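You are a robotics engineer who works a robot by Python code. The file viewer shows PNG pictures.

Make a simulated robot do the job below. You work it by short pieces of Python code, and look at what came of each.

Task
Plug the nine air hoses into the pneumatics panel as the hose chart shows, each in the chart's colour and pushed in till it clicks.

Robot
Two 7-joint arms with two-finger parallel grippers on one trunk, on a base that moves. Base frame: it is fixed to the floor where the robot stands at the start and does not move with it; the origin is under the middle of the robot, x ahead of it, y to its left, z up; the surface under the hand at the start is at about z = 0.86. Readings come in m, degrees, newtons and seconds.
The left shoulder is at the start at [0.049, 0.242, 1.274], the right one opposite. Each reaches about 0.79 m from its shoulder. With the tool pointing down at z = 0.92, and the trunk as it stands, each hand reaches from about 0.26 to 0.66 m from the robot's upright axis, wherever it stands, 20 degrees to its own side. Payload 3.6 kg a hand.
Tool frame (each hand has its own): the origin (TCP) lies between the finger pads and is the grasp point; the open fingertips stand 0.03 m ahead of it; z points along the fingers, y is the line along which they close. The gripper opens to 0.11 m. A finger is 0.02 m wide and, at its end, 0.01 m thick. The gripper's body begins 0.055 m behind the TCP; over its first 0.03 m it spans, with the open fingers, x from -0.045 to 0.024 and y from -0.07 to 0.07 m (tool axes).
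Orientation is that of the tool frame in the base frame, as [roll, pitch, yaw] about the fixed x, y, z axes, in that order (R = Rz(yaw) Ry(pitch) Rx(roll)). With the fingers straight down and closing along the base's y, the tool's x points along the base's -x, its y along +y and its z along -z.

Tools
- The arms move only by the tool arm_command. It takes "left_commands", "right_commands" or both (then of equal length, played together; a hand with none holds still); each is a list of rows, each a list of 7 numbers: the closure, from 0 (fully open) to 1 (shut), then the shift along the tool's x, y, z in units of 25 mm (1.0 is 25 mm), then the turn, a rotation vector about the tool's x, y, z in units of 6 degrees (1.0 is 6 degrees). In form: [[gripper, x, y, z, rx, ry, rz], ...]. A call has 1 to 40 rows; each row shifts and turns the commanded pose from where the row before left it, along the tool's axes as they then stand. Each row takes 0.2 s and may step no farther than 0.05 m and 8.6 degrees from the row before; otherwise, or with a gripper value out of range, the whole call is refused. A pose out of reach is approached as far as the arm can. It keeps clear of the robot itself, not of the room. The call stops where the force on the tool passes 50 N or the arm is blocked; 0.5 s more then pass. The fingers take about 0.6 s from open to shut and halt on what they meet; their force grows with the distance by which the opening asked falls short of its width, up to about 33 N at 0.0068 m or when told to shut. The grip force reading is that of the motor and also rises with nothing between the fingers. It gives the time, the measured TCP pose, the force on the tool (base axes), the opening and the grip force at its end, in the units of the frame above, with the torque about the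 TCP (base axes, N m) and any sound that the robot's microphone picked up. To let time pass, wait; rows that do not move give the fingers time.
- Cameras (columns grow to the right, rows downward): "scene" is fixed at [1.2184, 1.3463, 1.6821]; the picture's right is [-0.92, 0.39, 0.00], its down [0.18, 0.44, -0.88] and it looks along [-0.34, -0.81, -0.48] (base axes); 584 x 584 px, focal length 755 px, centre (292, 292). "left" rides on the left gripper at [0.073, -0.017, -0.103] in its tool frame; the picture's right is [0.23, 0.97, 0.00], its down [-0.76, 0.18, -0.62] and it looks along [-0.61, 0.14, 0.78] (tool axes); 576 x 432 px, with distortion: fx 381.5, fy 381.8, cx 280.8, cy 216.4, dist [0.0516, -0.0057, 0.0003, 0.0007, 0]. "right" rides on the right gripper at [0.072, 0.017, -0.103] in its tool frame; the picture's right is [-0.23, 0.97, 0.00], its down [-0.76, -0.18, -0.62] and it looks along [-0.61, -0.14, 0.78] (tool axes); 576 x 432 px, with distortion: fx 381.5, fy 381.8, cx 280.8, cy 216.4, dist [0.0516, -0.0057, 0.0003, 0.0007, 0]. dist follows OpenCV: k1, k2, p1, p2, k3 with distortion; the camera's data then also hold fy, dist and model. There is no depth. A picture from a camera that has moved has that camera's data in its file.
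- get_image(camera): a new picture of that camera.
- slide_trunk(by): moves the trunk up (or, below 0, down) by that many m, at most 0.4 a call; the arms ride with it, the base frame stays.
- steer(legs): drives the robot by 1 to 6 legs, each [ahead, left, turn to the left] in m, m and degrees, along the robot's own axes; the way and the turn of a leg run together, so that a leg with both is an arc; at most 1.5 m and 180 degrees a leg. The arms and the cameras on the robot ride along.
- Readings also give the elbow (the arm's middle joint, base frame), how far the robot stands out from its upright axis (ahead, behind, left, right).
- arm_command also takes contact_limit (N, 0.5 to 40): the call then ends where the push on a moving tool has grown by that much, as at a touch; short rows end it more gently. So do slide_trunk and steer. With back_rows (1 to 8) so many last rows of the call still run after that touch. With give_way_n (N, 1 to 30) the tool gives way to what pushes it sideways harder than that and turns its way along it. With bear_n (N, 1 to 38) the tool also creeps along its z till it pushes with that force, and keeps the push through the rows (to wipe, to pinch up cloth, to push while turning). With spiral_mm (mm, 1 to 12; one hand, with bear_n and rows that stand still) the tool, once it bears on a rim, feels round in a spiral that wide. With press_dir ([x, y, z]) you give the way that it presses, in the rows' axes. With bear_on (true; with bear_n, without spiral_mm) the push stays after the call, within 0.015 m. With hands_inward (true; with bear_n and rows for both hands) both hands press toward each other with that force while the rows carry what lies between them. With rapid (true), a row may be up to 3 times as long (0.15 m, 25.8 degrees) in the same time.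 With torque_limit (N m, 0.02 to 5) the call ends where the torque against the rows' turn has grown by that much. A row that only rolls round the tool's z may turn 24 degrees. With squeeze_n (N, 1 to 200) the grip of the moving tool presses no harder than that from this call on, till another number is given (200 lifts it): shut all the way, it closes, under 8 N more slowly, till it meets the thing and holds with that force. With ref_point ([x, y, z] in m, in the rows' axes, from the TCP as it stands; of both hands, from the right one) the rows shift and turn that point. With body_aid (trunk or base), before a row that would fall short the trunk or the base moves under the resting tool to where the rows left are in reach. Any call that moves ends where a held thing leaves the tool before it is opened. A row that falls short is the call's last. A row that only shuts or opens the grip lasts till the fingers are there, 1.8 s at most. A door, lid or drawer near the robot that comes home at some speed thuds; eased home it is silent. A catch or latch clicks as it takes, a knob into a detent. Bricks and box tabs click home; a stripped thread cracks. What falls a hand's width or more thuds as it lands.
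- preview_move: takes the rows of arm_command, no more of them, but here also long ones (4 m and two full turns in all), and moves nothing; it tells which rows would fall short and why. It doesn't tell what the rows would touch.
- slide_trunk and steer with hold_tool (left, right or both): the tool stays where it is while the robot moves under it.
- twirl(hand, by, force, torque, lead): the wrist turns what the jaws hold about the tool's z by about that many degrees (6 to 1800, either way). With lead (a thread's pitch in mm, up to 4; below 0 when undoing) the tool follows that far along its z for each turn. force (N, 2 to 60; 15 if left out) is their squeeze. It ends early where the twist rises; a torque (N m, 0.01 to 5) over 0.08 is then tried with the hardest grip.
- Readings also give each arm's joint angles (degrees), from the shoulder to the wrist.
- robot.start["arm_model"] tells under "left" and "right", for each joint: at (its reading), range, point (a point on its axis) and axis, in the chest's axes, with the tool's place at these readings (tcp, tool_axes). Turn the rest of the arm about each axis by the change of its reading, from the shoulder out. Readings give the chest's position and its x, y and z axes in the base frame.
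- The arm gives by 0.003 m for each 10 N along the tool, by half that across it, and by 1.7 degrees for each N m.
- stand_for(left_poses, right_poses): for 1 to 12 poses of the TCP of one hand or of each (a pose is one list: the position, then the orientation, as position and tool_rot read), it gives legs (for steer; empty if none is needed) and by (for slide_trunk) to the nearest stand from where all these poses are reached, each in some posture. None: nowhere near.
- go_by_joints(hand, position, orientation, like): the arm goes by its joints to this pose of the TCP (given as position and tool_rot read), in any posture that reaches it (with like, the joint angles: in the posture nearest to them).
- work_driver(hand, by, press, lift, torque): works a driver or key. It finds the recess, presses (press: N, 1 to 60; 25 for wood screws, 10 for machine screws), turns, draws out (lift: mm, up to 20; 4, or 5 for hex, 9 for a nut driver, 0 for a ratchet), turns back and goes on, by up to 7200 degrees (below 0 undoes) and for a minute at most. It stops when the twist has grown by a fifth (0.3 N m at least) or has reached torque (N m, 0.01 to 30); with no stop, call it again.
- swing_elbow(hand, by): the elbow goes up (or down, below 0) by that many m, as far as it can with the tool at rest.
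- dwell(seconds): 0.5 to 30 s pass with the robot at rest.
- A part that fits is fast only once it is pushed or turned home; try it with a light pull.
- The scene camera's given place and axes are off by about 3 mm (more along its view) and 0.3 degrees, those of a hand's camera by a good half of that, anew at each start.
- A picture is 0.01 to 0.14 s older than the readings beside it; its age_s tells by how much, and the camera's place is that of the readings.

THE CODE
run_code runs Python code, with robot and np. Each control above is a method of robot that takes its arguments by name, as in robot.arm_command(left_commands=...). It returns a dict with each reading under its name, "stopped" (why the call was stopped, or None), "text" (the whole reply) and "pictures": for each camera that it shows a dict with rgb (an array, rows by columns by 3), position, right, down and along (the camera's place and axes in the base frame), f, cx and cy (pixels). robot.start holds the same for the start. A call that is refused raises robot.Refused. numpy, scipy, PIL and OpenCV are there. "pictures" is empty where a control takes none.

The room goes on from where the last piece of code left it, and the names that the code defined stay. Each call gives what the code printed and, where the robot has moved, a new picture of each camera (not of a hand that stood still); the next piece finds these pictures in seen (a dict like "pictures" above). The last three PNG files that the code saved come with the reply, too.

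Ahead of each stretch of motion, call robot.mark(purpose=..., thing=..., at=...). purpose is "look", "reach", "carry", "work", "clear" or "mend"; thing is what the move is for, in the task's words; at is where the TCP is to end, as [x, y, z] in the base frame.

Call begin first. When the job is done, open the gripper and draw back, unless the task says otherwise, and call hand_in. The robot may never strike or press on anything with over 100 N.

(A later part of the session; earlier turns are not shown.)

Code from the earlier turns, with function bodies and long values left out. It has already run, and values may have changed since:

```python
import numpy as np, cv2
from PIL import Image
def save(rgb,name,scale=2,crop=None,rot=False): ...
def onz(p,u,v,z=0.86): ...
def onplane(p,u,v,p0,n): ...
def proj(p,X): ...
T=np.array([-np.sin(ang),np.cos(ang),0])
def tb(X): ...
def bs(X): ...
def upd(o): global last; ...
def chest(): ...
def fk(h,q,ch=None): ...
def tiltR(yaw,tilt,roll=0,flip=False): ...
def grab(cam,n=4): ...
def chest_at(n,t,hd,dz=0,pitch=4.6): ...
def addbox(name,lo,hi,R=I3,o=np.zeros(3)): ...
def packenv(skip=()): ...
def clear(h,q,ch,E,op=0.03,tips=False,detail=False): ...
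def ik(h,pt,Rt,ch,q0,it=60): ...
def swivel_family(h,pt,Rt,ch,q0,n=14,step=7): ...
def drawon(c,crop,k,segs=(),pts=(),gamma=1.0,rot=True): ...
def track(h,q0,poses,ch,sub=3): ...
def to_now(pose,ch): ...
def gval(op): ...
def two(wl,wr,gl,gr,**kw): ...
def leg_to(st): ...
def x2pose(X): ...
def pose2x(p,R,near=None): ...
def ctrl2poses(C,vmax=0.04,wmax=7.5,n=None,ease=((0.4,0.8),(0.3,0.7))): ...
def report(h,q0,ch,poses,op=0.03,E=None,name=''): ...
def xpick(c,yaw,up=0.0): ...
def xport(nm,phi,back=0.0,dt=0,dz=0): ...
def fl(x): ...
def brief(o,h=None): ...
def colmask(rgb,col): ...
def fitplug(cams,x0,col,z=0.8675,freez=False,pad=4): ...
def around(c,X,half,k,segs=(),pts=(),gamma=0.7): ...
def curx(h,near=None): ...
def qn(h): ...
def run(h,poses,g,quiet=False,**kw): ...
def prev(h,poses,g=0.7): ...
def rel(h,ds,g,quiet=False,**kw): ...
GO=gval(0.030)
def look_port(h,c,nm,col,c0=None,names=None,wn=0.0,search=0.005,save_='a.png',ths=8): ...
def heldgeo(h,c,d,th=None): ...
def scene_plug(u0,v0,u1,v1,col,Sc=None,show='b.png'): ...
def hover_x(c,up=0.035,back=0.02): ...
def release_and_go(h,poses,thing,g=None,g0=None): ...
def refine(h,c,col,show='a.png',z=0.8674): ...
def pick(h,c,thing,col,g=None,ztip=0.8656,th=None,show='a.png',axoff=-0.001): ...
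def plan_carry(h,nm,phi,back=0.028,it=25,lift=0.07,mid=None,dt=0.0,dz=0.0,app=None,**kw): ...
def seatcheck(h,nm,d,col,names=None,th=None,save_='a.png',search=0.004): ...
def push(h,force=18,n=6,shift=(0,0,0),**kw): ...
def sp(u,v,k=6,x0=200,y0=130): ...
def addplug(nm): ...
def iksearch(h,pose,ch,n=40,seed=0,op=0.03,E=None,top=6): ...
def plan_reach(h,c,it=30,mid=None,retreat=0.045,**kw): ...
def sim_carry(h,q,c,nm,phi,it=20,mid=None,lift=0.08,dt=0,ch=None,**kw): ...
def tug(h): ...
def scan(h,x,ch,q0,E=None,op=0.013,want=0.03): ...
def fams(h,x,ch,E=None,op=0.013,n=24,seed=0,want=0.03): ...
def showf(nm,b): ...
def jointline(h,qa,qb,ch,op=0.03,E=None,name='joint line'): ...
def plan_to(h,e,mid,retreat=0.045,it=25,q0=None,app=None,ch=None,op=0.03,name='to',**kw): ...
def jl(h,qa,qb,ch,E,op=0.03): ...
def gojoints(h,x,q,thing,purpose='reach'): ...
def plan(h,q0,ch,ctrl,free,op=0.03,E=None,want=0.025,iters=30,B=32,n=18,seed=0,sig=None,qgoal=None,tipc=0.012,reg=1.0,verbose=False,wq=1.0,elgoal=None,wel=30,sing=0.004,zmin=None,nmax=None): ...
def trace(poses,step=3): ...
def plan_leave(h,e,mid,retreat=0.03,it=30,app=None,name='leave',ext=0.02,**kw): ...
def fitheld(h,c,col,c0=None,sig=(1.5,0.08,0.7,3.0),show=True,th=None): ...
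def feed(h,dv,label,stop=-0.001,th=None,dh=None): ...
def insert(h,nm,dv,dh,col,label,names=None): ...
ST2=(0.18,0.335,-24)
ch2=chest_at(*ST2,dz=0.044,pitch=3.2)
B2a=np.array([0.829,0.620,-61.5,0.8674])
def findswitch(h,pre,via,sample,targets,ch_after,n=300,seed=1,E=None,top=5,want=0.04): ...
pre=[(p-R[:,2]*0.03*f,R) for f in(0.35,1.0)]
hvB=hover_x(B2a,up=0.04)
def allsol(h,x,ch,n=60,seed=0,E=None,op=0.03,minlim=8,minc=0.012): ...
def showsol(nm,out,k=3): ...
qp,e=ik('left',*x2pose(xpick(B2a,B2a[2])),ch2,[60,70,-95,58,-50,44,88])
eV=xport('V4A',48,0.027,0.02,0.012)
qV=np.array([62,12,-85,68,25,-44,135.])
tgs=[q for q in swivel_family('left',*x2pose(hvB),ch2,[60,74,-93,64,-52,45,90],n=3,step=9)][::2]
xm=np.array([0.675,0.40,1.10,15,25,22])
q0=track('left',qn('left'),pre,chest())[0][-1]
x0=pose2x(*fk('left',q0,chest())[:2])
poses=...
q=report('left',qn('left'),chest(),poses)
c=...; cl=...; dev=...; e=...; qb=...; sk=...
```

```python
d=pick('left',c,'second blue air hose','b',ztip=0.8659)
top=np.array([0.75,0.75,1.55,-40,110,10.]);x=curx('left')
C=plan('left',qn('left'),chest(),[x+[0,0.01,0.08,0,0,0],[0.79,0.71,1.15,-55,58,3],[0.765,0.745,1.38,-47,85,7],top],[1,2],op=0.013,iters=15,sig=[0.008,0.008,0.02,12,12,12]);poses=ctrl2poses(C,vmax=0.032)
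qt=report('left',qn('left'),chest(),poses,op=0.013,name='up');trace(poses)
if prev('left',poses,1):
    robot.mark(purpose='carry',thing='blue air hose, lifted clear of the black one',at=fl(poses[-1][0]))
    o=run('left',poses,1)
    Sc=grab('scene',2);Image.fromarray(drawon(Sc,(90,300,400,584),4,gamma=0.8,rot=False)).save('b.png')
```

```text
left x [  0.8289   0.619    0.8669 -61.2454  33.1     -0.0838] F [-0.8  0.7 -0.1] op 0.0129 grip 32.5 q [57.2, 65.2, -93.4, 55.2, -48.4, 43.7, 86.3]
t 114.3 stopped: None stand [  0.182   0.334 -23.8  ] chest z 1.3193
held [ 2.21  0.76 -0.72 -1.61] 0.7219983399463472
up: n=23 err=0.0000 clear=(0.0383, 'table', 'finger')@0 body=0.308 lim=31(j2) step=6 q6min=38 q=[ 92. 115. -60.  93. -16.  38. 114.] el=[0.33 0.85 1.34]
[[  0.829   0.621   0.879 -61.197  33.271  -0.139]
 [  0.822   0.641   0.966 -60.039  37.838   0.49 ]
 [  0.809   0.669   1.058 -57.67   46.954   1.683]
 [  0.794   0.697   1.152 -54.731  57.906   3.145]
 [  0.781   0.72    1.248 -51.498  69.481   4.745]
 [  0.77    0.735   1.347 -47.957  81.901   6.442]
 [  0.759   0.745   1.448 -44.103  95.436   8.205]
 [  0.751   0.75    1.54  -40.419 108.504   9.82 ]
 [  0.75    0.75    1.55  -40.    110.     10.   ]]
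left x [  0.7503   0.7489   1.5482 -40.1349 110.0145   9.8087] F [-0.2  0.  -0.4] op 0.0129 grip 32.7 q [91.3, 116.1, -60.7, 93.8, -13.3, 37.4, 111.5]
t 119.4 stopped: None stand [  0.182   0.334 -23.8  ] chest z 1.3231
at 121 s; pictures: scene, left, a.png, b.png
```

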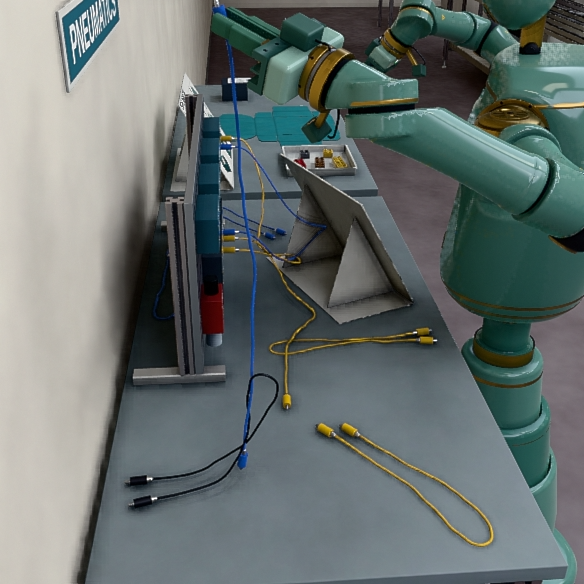

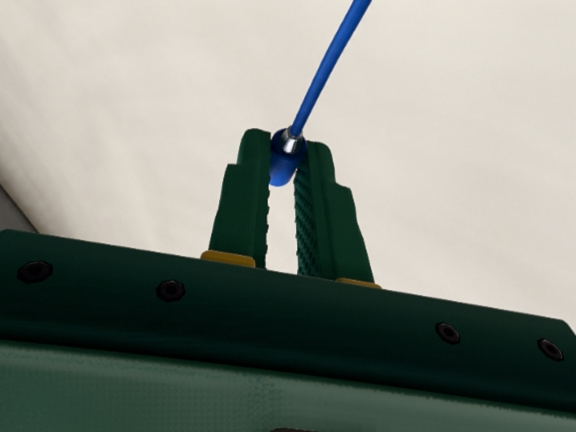

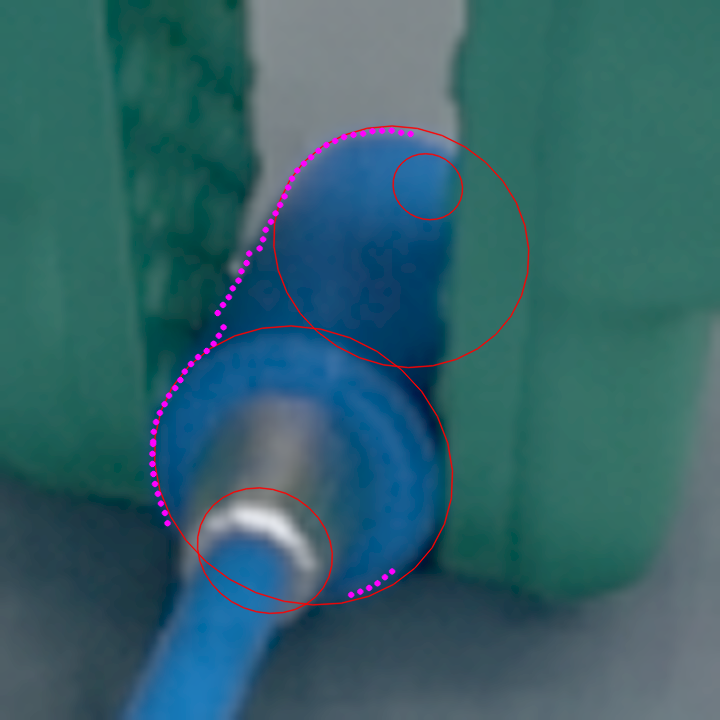

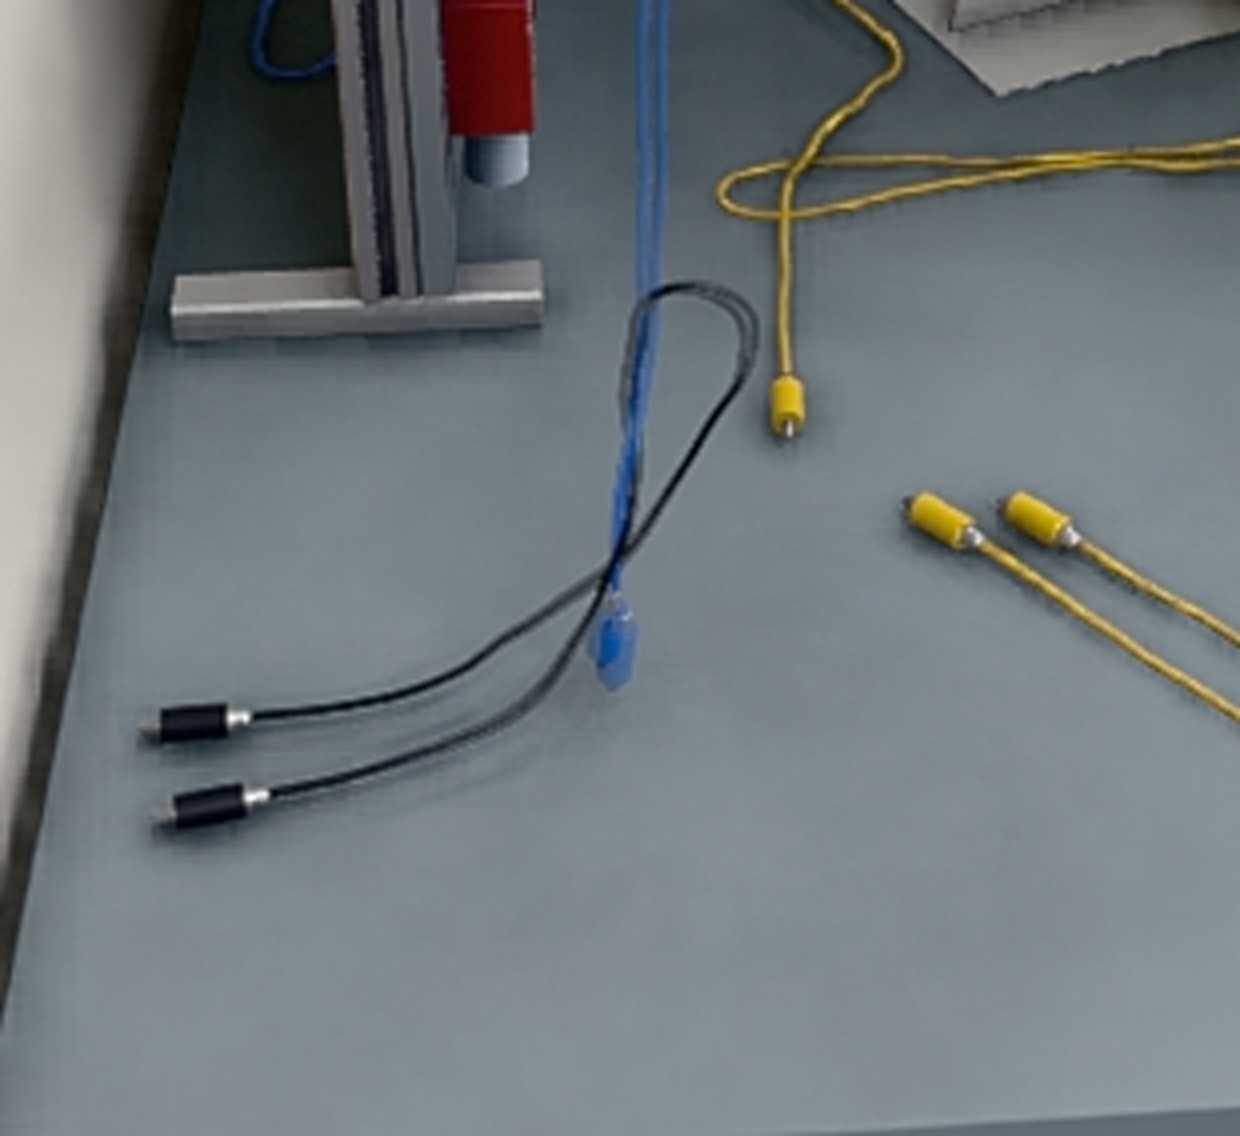

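```python
Sc=grab('scene',1);Image.fromarray(drawon(Sc,(190,350,310,500),9,gamma=0.8,rot=False)).save('b.png')
print(tb(onplane(Sc,243,470,bs([0,0.75,0]),T)),tb(onplane(Sc,262,374,bs([0,0.75,0]),T)))
x=curx('left');top2=np.array([0.71,0.72,1.74,-35,118,15.])
poses=ctrl2poses(np.array([x,(x+top2)/2+[0.01,0.01,0,0,0,0],top2]),vmax=0.025);qt=report('left',qn('left'),chest(),poses,op=0.013,name='up');print(prev('left',poses,1))
```

```text
[0.7444 0.75   0.877 ] [0.7113 0.75   1.0562]
up: n=10 err=0.0000 clear=(0.2475, 'wall', 'finger')@0 body=0.305 lim=22(j2) step=6 q6min=20 q=[ 53. 125. -16.  88. -11.  20. 143.] el=[0.31 0.82 1.45]
True
at 121 s; pictures: scene, b.png
```

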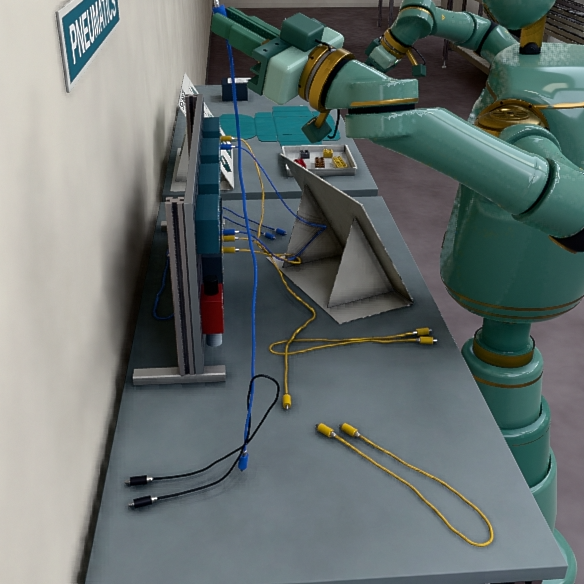

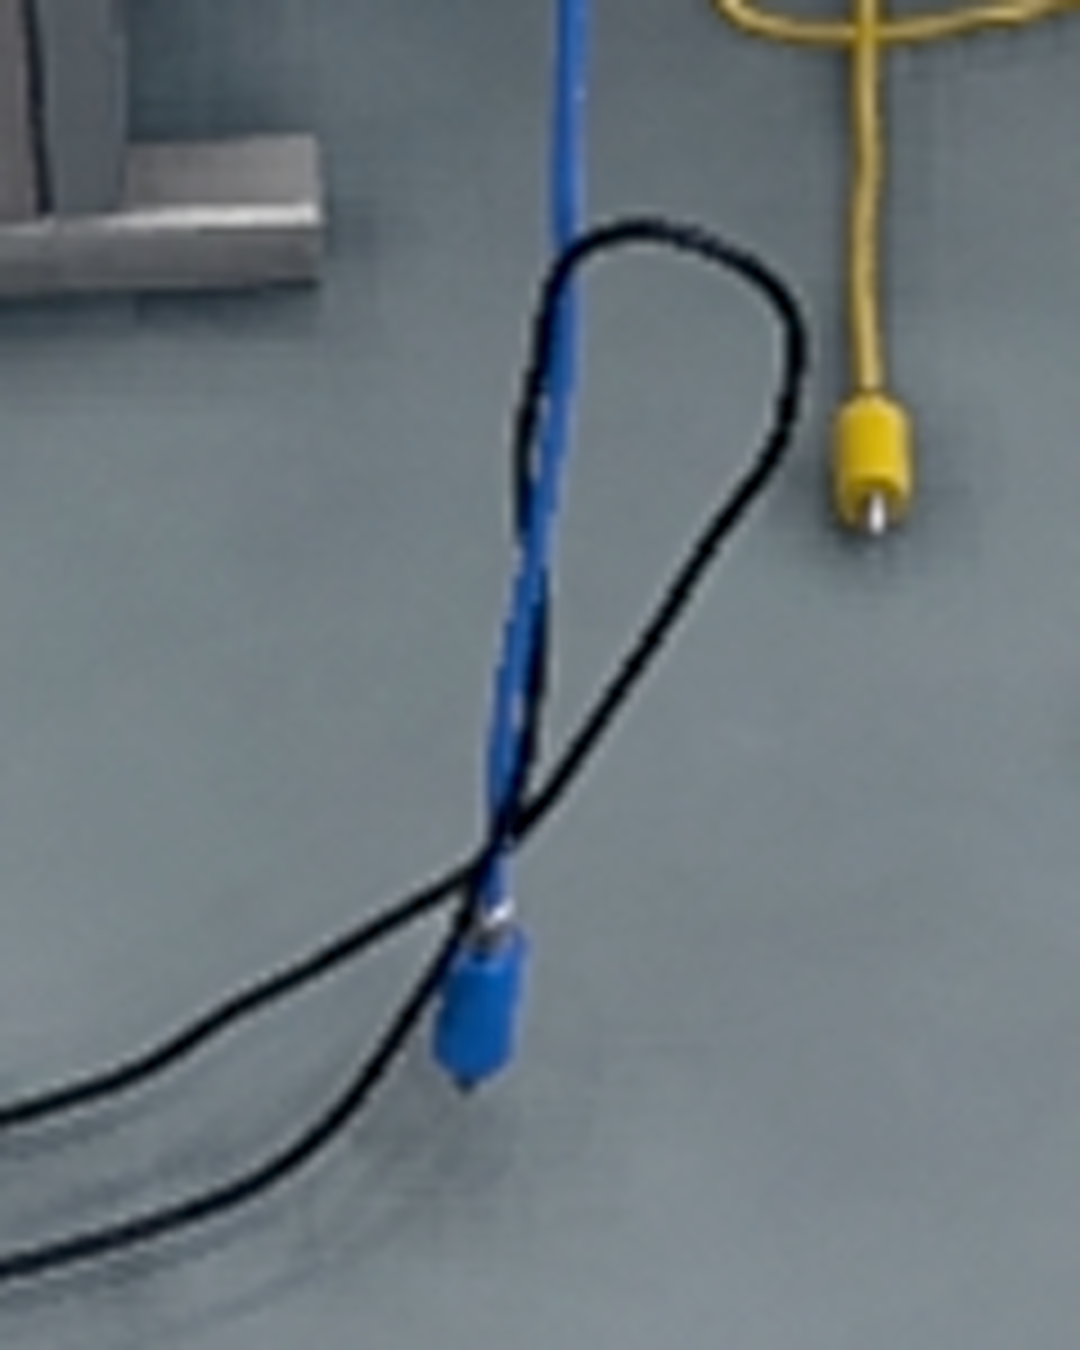

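```python
top2=np.array([0.715,0.735,1.68,-37,116,13.])
poses=ctrl2poses(np.array([x,(x+top2)/2+[0.005,0.005,0,0,0,0],top2]),vmax=0.02)
o=run('left',poses,1)
Sc=grab('scene',1);Image.fromarray(drawon(Sc,(110,280,370,540),4.5,gamma=0.8,rot=False)).save('b.png')
```

```text
left x [  0.7159   0.7342   1.6801 -36.8942 115.9545  12.9405] F [-0.2  0.  -1.3] op 0.0129 grip 32.9 q [65.0, 121.1, -26.9, 90.9, -11.9, 26.3, 133.3]
t 123.4 stopped: None stand [  0.182   0.334 -23.8  ] chest z 1.3139
at 124 s; pictures: scene, left, b.png
```

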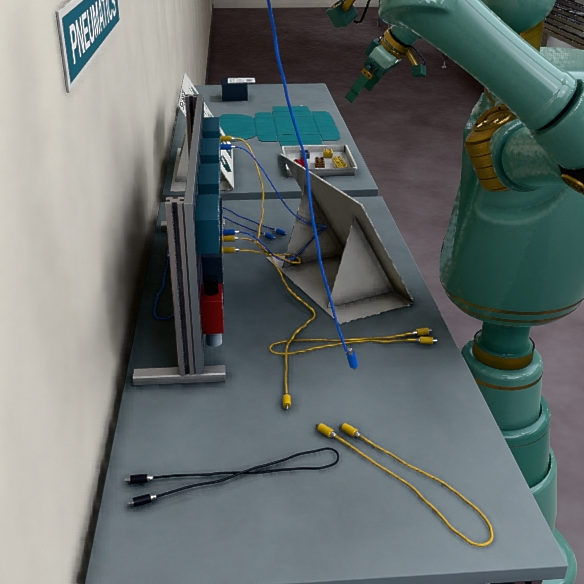

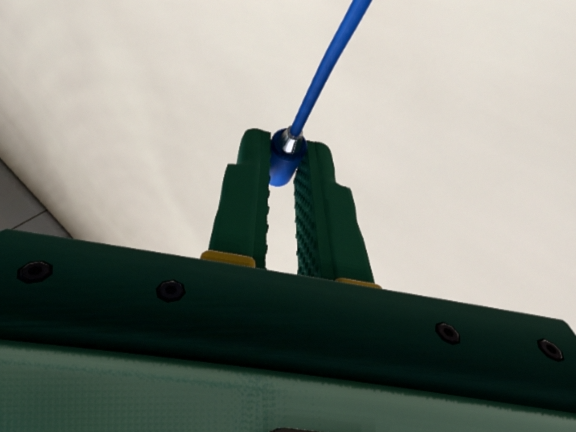

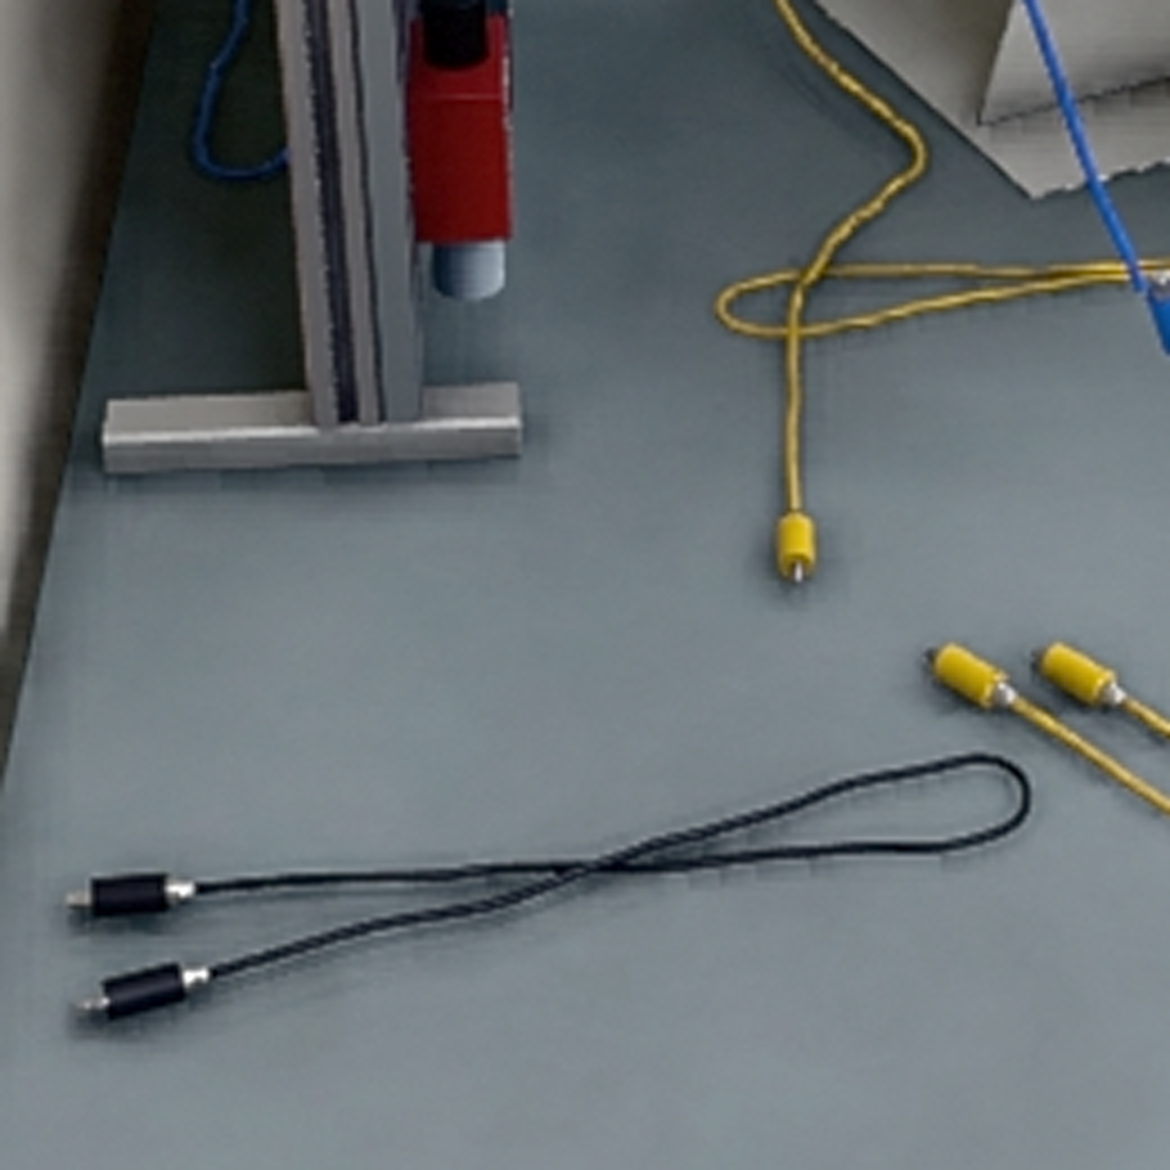

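```python
def lowblue(Sc):
    m=(colmask(Sc['rgb'],'b')>0.6).astype(np.uint8);m[:300]=0;m[:,:185]=0;m=cv2.morphologyEx(m,cv2.MORPH_OPEN,np.ones((4,4),np.uint8));v,u=np.nonzero(m)
    return (round(u.mean()),round(v.mean())) if len(u) else None
for i in range(12):
    o_=robot.get_image(camera='scene');print(o_.get('time'),lowblue(o_['pictures']['scene']),end='; ')
print()
print(proj(Sc,bs([0.716,0.734,1.03])))
```

```text
None (279, 369); None (277, 367); None (276, 370); None (274, 366); None (274, 366); None (274, 366); None (274, 366); None (274, 366); None (274, 366); None (274, 366); None (274, 366); None (274, 366); 
[[258.7148 382.6104]]
at 130 s; pictures: none, as the robot has not moved
```

```python
eV=xport('V4A',48,0.027,0.025,0.012);qV=np.array([62,12,-85,70,25,-46,140.])
res=[]
for seed in(0,1):
    C=plan('left',qn('left'),chest(),[[0.735,0.66,1.56,-30,108,15],[0.73,0.60,1.35,-22,85,25],[0.72,0.45,1.10,-10,48,40],[0.72,0.22,1.04,0,33,48],eV+[-0.005,0.04,0.022,0,0,0],eV],[0,1,2,3],op=0.013,iters=30,n=28,qgoal=qV,sing=0,sig=[0.008,0.012,0.02,18,18,18],seed=seed)
    ps=ctrl2poses(C,vmax=0.035,wmax=7);report('left',qn('left'),chest(),ps+[x2pose(xport('V4A',48,0.01)),x2pose(xport('V4A',48))],op=0.013,name='V4A');res.append((plan.cost,ps));print(plan.cost)
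poses=min(res,key=lambda x:x[0])[1];trace(poses);print(prev('left',poses,1))
qs=track('left',qn('left'),poses,chest())[0];print(qs[::3].round(0))
```

```text
V4A: n=34 err=0.0000 clear=(0.0128, 'plV3A', 'finger')@33 body=0.168 lim=10(j4) step=12 q6min=0 q=[ 73.   5. -97.  62.  32. -41. 144.] el=[0.58 0.42 1.2 ]
32.6805257184019
V4A: n=34 err=0.0000 clear=(0.0128, 'plV3A', 'finger')@33 body=0.169 lim=9(j4) step=12 q6min=1 q=[ 73.   5. -98.  62.  32. -41. 145.] el=[0.58 0.42 1.2 ]
33.57111411253613
[[  0.717   0.728   1.669 -36.228 115.788  12.568]
 [  0.731   0.687   1.582 -33.001 111.786  13.099]
 [  0.737   0.644   1.484 -31.96  102.12   18.418]
 [  0.736   0.601   1.384 -32.781  89.187  26.794]
 [  0.731   0.555   1.286 -33.473  78.29   33.716]
 [  0.726   0.5     1.196 -32.748  70.037  38.262]
 [  0.722   0.427   1.122 -29.565  61.42   42.214]
 [  0.721   0.332   1.081 -22.919  50.239  46.867]
 [  0.724   0.232   1.06  -14.322  40.223  49.977]
 [  0.728   0.134   1.035  -5.454  34.624  49.621]
 [  0.734   0.05    1.002  -0.102  33.015  48.042]
 [  0.735   0.041   0.997  -0.     33.     48.   ]]
True
[[ 67. 121. -30.  94. -12.  24. 133.]
 [ 78. 122. -46. 112. -10.   9. 133.]
 [ 78. 125. -57. 124.  -8.   2. 135.]
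 [ 74. 125. -64. 130.  -6.   3. 136.]
 [ 72. 119. -74. 133.  -7.   2. 135.]
 [ 74. 108. -88. 134.  -8.  -6. 135.]
 [ 73.  92. -95. 132.  -5. -19. 138.]
 [ 74.  72. -97. 126.  12. -31. 137.]
 [ 75.  53. -97. 116.  24. -41. 143.]
 [ 74.  32. -95. 101.  29. -51. 149.]
 [ 72.  14. -95.  80.  31. -52. 150.]]
at 130 s; pictures: scene
```

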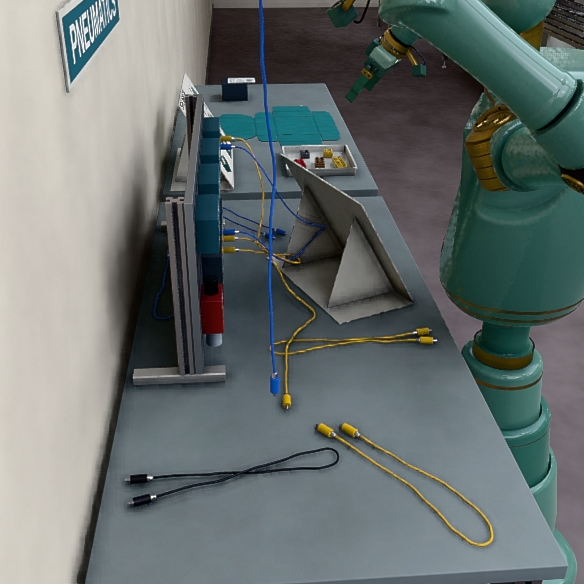

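```python
robot.mark(purpose='carry',thing='blue air hose to VALVE 4A',at=fl(poses[-1][0]))
o=run('left',poses[:22],1)
rest=poses[22:];q=report('left',qn('left'),chest(),rest,op=0.013,E=packenv(skip=('plV3A','valves')))
cl=[clear('left',x,chest(),packenv(skip=('plV3A','valves','cyls')),0.013).min() for x in track('left',qn('left'),rest,chest())[0]];print(np.round(cl,3))
if min(cl)>0.018 and q[5]<0 and prev('left',rest,1):
    o=run('left',rest,1)
    Lc=grab('left',3);dv,dh,off=look_port('left',Lc,'V4A','b',d)
    Sc=grab('scene',2);Image.fromarray(drawon(Sc,(180,130,460,520),3.5,gamma=0.75,rot=False)).save('b.png')
```

```text
left x [  0.7217   0.3308   1.0817 -22.7707  50.1747  46.8267] F [ 0.3  0.1 -0.5] op 0.0129 grip 33.0 q [71.6, 72.0, -94.4, 126.4, 13.7, -31.6, 135.7]
t 135.2 stopped: None stand [  0.182   0.334 -23.8  ] chest z 1.3147
: n=10 err=0.0000 clear=(0.0146, 'chart', 'arm5')@9 body=0.170 lim=20(j4) step=8 q6min=35 q=[ 70.  12. -93.  76.  30. -51. 148.] el=[0.59 0.46 1.19]
[0.065 0.063 0.069 0.057 0.045 0.035 0.027 0.021 0.015 0.015]
at 135 s; pictures: scene, left
```

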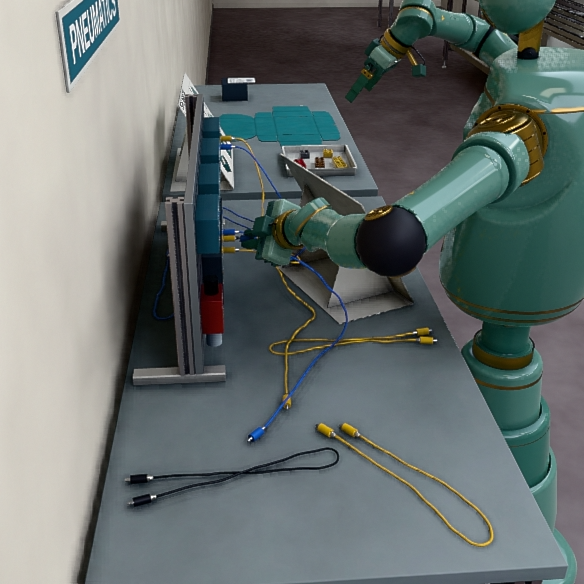

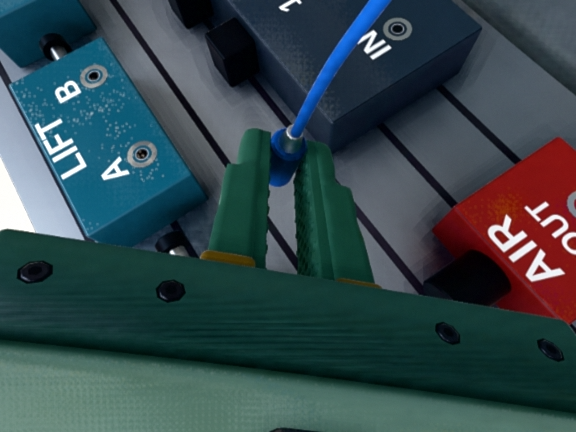

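```python
import inspect, time
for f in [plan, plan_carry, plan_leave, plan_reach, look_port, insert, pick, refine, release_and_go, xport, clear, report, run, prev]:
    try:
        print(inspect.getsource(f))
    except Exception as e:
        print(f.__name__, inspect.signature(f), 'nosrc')
S=grab('scene',2)
print(type(S))
```

```text
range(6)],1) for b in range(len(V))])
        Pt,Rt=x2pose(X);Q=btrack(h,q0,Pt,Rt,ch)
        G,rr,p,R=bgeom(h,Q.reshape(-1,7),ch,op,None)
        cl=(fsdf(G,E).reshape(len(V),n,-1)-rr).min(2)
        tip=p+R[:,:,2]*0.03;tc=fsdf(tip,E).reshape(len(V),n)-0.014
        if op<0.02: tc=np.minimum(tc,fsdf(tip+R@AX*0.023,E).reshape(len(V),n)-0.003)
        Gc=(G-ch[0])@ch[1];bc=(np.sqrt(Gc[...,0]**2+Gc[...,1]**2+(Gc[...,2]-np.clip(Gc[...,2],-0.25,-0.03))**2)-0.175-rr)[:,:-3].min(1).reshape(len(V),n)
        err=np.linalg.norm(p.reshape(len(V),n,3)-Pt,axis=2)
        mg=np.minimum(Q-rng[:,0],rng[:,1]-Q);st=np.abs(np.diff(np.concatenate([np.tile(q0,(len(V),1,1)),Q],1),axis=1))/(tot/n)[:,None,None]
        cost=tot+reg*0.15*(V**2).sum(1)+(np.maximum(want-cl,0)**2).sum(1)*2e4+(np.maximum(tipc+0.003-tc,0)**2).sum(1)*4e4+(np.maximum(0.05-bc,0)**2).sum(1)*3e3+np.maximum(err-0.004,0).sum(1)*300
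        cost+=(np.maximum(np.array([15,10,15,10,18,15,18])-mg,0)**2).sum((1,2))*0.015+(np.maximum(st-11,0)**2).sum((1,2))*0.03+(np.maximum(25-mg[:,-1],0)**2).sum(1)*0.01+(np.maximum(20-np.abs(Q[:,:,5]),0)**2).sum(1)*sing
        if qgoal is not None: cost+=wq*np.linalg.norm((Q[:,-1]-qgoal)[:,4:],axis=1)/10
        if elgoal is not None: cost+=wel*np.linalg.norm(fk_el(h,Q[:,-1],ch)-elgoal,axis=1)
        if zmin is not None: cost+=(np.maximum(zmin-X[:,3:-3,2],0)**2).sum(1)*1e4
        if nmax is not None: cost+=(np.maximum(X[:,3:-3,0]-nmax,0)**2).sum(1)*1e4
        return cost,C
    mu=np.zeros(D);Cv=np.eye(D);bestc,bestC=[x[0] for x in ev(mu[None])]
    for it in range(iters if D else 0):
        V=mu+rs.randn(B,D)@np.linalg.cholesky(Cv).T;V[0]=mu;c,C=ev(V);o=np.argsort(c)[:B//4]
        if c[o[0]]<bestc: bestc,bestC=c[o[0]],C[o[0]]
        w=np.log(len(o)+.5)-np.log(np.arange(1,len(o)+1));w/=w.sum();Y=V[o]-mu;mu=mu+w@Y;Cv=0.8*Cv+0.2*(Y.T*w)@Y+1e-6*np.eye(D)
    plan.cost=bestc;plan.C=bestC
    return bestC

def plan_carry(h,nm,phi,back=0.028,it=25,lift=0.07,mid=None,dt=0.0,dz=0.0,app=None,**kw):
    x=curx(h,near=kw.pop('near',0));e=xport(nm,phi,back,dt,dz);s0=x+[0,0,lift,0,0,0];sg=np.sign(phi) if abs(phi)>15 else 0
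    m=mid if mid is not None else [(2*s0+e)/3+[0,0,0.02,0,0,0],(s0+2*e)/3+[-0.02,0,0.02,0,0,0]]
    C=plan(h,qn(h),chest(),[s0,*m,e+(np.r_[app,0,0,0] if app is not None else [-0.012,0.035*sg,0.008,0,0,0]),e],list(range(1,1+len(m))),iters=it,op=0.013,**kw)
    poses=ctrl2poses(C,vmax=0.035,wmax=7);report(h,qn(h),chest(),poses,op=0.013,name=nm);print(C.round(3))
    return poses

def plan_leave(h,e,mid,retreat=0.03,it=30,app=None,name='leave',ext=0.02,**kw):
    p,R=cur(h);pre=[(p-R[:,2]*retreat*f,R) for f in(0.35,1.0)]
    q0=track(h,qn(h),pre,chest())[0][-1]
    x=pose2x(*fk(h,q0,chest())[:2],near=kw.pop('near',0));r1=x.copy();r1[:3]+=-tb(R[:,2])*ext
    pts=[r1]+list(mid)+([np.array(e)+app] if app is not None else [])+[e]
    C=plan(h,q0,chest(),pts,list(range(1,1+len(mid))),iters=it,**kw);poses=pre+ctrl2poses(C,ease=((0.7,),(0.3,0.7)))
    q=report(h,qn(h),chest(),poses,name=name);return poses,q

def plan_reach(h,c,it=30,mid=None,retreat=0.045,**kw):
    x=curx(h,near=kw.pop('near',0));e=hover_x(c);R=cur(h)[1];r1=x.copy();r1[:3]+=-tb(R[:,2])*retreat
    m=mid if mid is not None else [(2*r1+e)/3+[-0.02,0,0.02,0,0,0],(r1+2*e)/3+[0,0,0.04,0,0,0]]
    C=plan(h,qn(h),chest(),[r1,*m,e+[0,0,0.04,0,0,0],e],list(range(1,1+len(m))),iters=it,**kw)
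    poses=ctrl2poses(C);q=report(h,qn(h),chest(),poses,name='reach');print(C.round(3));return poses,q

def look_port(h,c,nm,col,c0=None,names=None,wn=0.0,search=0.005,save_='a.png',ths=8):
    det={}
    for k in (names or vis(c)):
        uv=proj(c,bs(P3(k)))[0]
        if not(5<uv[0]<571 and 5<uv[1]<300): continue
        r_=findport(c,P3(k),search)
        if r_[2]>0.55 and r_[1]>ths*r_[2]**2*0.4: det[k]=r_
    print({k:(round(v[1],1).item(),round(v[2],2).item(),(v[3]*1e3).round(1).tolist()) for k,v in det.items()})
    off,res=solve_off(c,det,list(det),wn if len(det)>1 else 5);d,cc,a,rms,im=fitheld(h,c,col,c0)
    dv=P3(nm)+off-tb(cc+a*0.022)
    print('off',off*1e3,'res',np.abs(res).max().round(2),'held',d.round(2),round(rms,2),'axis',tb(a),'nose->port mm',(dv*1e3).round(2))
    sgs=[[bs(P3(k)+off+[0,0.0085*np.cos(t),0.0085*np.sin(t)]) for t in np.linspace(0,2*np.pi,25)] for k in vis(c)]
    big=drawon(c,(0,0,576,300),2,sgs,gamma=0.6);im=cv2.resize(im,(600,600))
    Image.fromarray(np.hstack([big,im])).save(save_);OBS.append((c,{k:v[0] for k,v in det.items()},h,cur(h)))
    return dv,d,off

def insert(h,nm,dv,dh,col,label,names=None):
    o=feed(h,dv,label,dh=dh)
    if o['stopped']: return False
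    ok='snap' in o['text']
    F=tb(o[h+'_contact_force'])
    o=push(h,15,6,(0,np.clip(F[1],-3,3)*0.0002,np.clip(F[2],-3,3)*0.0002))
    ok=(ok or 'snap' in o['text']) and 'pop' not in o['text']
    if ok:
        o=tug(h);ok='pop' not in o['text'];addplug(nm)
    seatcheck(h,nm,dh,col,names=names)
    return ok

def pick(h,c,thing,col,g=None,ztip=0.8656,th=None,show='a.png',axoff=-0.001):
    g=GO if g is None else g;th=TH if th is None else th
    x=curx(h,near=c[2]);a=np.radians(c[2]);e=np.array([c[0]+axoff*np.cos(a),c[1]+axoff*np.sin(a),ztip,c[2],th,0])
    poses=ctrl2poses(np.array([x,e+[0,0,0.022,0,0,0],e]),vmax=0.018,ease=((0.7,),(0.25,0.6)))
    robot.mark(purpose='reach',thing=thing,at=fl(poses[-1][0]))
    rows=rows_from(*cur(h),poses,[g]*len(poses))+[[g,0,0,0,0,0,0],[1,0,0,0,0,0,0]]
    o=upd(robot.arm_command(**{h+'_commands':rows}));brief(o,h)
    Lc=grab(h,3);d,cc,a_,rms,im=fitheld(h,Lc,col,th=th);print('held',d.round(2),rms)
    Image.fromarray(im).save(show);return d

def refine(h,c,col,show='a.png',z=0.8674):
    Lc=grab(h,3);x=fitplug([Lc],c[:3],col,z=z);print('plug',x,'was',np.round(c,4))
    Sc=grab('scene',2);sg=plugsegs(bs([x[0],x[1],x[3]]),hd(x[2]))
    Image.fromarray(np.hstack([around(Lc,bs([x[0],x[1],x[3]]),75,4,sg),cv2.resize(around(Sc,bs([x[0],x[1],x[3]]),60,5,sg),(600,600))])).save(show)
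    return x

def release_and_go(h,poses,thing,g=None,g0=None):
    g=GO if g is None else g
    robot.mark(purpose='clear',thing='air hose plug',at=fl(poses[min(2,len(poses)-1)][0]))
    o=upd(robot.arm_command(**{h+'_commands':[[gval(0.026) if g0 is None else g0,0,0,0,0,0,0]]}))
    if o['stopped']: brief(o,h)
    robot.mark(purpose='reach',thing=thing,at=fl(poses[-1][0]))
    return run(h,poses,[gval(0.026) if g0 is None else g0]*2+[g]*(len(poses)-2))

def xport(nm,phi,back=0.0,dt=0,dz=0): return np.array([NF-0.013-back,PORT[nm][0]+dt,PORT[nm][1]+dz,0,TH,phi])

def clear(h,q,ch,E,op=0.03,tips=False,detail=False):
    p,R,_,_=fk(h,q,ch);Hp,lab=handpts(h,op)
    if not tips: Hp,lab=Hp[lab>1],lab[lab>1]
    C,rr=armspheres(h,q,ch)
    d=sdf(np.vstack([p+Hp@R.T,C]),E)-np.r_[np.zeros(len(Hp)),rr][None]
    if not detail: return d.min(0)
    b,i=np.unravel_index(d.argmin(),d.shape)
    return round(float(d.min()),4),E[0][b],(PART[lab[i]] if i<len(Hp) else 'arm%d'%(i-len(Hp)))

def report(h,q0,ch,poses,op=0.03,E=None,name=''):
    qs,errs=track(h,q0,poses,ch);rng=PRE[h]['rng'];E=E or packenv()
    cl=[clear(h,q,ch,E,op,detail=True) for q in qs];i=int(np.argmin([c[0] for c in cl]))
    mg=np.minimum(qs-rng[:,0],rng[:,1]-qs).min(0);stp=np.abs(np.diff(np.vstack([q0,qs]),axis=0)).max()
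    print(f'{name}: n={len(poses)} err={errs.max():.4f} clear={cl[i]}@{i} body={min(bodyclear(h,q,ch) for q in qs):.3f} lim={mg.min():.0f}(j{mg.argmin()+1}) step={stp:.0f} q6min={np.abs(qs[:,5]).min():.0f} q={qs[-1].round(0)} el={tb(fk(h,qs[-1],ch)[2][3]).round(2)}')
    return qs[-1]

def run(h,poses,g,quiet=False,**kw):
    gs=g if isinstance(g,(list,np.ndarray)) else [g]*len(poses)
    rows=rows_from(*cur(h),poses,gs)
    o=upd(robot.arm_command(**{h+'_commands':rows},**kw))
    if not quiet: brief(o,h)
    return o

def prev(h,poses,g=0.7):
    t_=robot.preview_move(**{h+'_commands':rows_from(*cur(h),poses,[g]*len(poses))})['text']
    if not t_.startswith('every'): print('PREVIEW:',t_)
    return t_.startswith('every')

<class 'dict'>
at 135 s; pictures: none, as the robot has not moved
```

```python
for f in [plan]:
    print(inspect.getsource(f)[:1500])
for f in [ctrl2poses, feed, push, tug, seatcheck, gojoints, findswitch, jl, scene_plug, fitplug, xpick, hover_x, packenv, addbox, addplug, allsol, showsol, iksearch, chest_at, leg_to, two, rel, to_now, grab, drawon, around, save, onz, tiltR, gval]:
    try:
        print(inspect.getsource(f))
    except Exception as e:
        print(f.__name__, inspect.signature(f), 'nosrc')
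Image.fromarray(cv2.resize(S['rgb'],(1168,1168),interpolation=cv2.INTER_CUBIC)).save('a.png')
Image.fromarray(grab('left',2)['rgb']).save('b.png')
```

```text
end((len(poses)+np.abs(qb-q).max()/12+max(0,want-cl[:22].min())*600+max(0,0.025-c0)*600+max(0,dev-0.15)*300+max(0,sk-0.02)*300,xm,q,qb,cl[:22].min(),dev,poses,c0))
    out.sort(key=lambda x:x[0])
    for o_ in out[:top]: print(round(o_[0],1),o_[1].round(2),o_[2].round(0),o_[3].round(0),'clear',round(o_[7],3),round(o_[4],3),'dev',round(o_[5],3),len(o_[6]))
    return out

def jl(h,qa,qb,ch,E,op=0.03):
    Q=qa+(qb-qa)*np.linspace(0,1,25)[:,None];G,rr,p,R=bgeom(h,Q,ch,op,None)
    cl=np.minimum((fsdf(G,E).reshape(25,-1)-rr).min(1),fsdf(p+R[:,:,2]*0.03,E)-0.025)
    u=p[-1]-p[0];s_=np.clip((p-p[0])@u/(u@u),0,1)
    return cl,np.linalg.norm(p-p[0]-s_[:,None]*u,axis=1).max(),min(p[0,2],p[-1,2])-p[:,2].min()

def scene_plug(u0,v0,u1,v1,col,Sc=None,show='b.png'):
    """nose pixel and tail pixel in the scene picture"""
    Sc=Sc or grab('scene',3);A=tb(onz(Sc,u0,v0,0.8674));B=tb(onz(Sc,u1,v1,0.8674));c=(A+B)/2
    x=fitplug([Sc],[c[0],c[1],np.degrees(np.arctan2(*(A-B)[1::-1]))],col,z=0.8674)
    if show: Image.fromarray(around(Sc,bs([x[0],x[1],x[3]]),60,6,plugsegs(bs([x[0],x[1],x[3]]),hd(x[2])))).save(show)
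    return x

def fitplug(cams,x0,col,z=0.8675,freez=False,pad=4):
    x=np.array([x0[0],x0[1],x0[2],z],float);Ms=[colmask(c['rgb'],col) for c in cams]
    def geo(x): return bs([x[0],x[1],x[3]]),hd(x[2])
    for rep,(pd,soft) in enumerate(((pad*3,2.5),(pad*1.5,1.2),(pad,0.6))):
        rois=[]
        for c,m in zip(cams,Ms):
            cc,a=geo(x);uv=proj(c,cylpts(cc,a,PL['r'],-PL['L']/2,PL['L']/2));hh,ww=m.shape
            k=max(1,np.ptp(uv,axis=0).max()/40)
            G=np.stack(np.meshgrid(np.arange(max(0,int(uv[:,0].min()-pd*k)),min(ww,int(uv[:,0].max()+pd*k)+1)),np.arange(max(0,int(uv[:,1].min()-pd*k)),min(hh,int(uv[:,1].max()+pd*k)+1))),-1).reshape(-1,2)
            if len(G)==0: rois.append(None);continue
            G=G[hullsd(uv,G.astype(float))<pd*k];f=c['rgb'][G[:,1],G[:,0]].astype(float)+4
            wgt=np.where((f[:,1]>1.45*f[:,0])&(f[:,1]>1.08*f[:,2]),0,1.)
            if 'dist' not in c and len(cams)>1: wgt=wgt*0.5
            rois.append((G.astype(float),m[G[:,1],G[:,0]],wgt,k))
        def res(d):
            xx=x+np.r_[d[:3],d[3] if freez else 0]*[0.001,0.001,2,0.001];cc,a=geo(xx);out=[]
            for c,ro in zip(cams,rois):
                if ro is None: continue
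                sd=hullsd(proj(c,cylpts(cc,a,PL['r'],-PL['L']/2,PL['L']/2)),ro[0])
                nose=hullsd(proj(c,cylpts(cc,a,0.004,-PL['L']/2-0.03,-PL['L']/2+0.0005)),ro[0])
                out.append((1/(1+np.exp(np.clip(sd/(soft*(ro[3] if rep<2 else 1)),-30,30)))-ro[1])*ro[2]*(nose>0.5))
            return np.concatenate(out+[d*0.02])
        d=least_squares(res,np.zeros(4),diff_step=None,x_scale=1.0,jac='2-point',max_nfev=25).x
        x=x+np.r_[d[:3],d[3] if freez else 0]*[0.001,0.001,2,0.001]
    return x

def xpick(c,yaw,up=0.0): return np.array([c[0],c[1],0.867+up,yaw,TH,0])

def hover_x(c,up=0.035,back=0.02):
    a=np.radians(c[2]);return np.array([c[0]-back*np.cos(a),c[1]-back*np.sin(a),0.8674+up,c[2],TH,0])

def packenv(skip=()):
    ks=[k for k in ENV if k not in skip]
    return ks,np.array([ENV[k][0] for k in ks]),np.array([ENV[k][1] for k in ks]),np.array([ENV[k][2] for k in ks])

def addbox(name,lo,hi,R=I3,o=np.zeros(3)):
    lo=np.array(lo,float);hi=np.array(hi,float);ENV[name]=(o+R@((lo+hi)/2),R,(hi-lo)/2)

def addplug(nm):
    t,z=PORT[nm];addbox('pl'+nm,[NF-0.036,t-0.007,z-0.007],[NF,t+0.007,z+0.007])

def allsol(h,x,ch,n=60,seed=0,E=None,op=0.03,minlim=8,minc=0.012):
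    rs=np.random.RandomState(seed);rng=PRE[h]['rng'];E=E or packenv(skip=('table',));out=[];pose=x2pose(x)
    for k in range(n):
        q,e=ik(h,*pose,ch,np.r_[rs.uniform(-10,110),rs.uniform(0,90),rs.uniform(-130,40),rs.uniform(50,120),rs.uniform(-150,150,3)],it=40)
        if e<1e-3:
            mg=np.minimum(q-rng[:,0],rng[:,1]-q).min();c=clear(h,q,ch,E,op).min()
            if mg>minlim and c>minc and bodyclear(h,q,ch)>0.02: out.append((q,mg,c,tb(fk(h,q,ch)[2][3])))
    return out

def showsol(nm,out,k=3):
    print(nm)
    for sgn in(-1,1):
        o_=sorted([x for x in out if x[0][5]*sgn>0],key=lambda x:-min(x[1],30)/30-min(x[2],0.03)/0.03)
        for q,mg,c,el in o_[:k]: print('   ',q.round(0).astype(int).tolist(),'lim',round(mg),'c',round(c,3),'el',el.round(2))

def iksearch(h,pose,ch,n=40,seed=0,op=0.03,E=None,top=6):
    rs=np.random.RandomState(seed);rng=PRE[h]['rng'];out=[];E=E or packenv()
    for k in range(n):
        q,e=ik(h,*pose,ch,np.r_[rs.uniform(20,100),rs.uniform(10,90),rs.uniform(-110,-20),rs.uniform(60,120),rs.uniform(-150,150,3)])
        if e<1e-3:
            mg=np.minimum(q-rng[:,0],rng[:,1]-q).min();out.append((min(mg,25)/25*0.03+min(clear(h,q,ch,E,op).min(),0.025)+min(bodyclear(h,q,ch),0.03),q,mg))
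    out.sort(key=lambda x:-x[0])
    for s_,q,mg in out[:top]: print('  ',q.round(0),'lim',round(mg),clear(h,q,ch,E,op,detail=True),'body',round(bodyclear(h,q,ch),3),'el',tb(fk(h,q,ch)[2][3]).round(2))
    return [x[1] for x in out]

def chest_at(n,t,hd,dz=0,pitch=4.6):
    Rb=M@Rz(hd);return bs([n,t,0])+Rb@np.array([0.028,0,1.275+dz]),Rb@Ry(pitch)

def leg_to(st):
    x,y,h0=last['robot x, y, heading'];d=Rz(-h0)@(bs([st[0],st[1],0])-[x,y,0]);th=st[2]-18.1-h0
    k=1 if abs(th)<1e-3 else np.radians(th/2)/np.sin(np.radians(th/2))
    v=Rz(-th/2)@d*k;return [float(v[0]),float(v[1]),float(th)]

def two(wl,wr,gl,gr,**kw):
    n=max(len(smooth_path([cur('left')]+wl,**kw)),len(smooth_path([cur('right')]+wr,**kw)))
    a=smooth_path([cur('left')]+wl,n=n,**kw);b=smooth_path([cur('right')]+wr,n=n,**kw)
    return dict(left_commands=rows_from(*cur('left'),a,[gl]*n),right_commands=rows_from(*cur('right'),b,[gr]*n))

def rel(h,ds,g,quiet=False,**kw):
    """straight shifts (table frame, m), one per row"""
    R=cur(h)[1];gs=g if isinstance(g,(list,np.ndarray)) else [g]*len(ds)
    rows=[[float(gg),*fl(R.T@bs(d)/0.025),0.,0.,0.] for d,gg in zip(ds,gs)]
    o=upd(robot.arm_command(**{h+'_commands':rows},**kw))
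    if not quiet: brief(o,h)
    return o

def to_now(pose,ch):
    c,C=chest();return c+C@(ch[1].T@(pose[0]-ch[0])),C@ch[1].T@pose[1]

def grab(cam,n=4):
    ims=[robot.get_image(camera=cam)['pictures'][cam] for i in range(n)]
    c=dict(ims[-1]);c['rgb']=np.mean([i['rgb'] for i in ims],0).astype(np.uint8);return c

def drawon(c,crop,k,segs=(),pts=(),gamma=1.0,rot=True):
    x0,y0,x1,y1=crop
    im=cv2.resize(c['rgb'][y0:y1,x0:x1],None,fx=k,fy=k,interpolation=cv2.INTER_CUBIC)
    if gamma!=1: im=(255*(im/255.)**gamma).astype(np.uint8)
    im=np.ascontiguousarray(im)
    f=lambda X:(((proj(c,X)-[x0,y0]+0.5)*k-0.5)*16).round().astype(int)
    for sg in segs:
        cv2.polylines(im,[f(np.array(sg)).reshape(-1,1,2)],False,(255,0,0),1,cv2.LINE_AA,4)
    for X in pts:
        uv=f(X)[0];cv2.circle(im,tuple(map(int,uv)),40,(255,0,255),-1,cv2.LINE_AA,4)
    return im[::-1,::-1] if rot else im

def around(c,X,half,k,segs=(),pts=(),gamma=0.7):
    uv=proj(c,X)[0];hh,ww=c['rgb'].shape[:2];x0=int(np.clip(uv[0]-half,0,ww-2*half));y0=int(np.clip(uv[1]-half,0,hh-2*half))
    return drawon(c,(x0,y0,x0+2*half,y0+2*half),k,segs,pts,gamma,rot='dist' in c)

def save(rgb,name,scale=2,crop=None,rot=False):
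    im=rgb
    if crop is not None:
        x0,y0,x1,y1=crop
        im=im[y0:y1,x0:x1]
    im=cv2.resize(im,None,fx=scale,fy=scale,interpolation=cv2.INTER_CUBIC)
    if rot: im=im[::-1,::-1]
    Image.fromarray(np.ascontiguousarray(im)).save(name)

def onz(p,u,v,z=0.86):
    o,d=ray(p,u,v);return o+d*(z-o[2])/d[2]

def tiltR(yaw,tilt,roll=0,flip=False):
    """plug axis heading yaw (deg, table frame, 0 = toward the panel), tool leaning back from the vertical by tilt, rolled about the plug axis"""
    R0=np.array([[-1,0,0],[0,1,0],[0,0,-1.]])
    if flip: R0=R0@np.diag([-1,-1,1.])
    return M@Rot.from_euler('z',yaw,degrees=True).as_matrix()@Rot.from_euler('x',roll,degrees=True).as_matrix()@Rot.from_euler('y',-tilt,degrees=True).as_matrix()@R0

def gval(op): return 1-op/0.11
at 135 s; pictures: a.png, b.png
```

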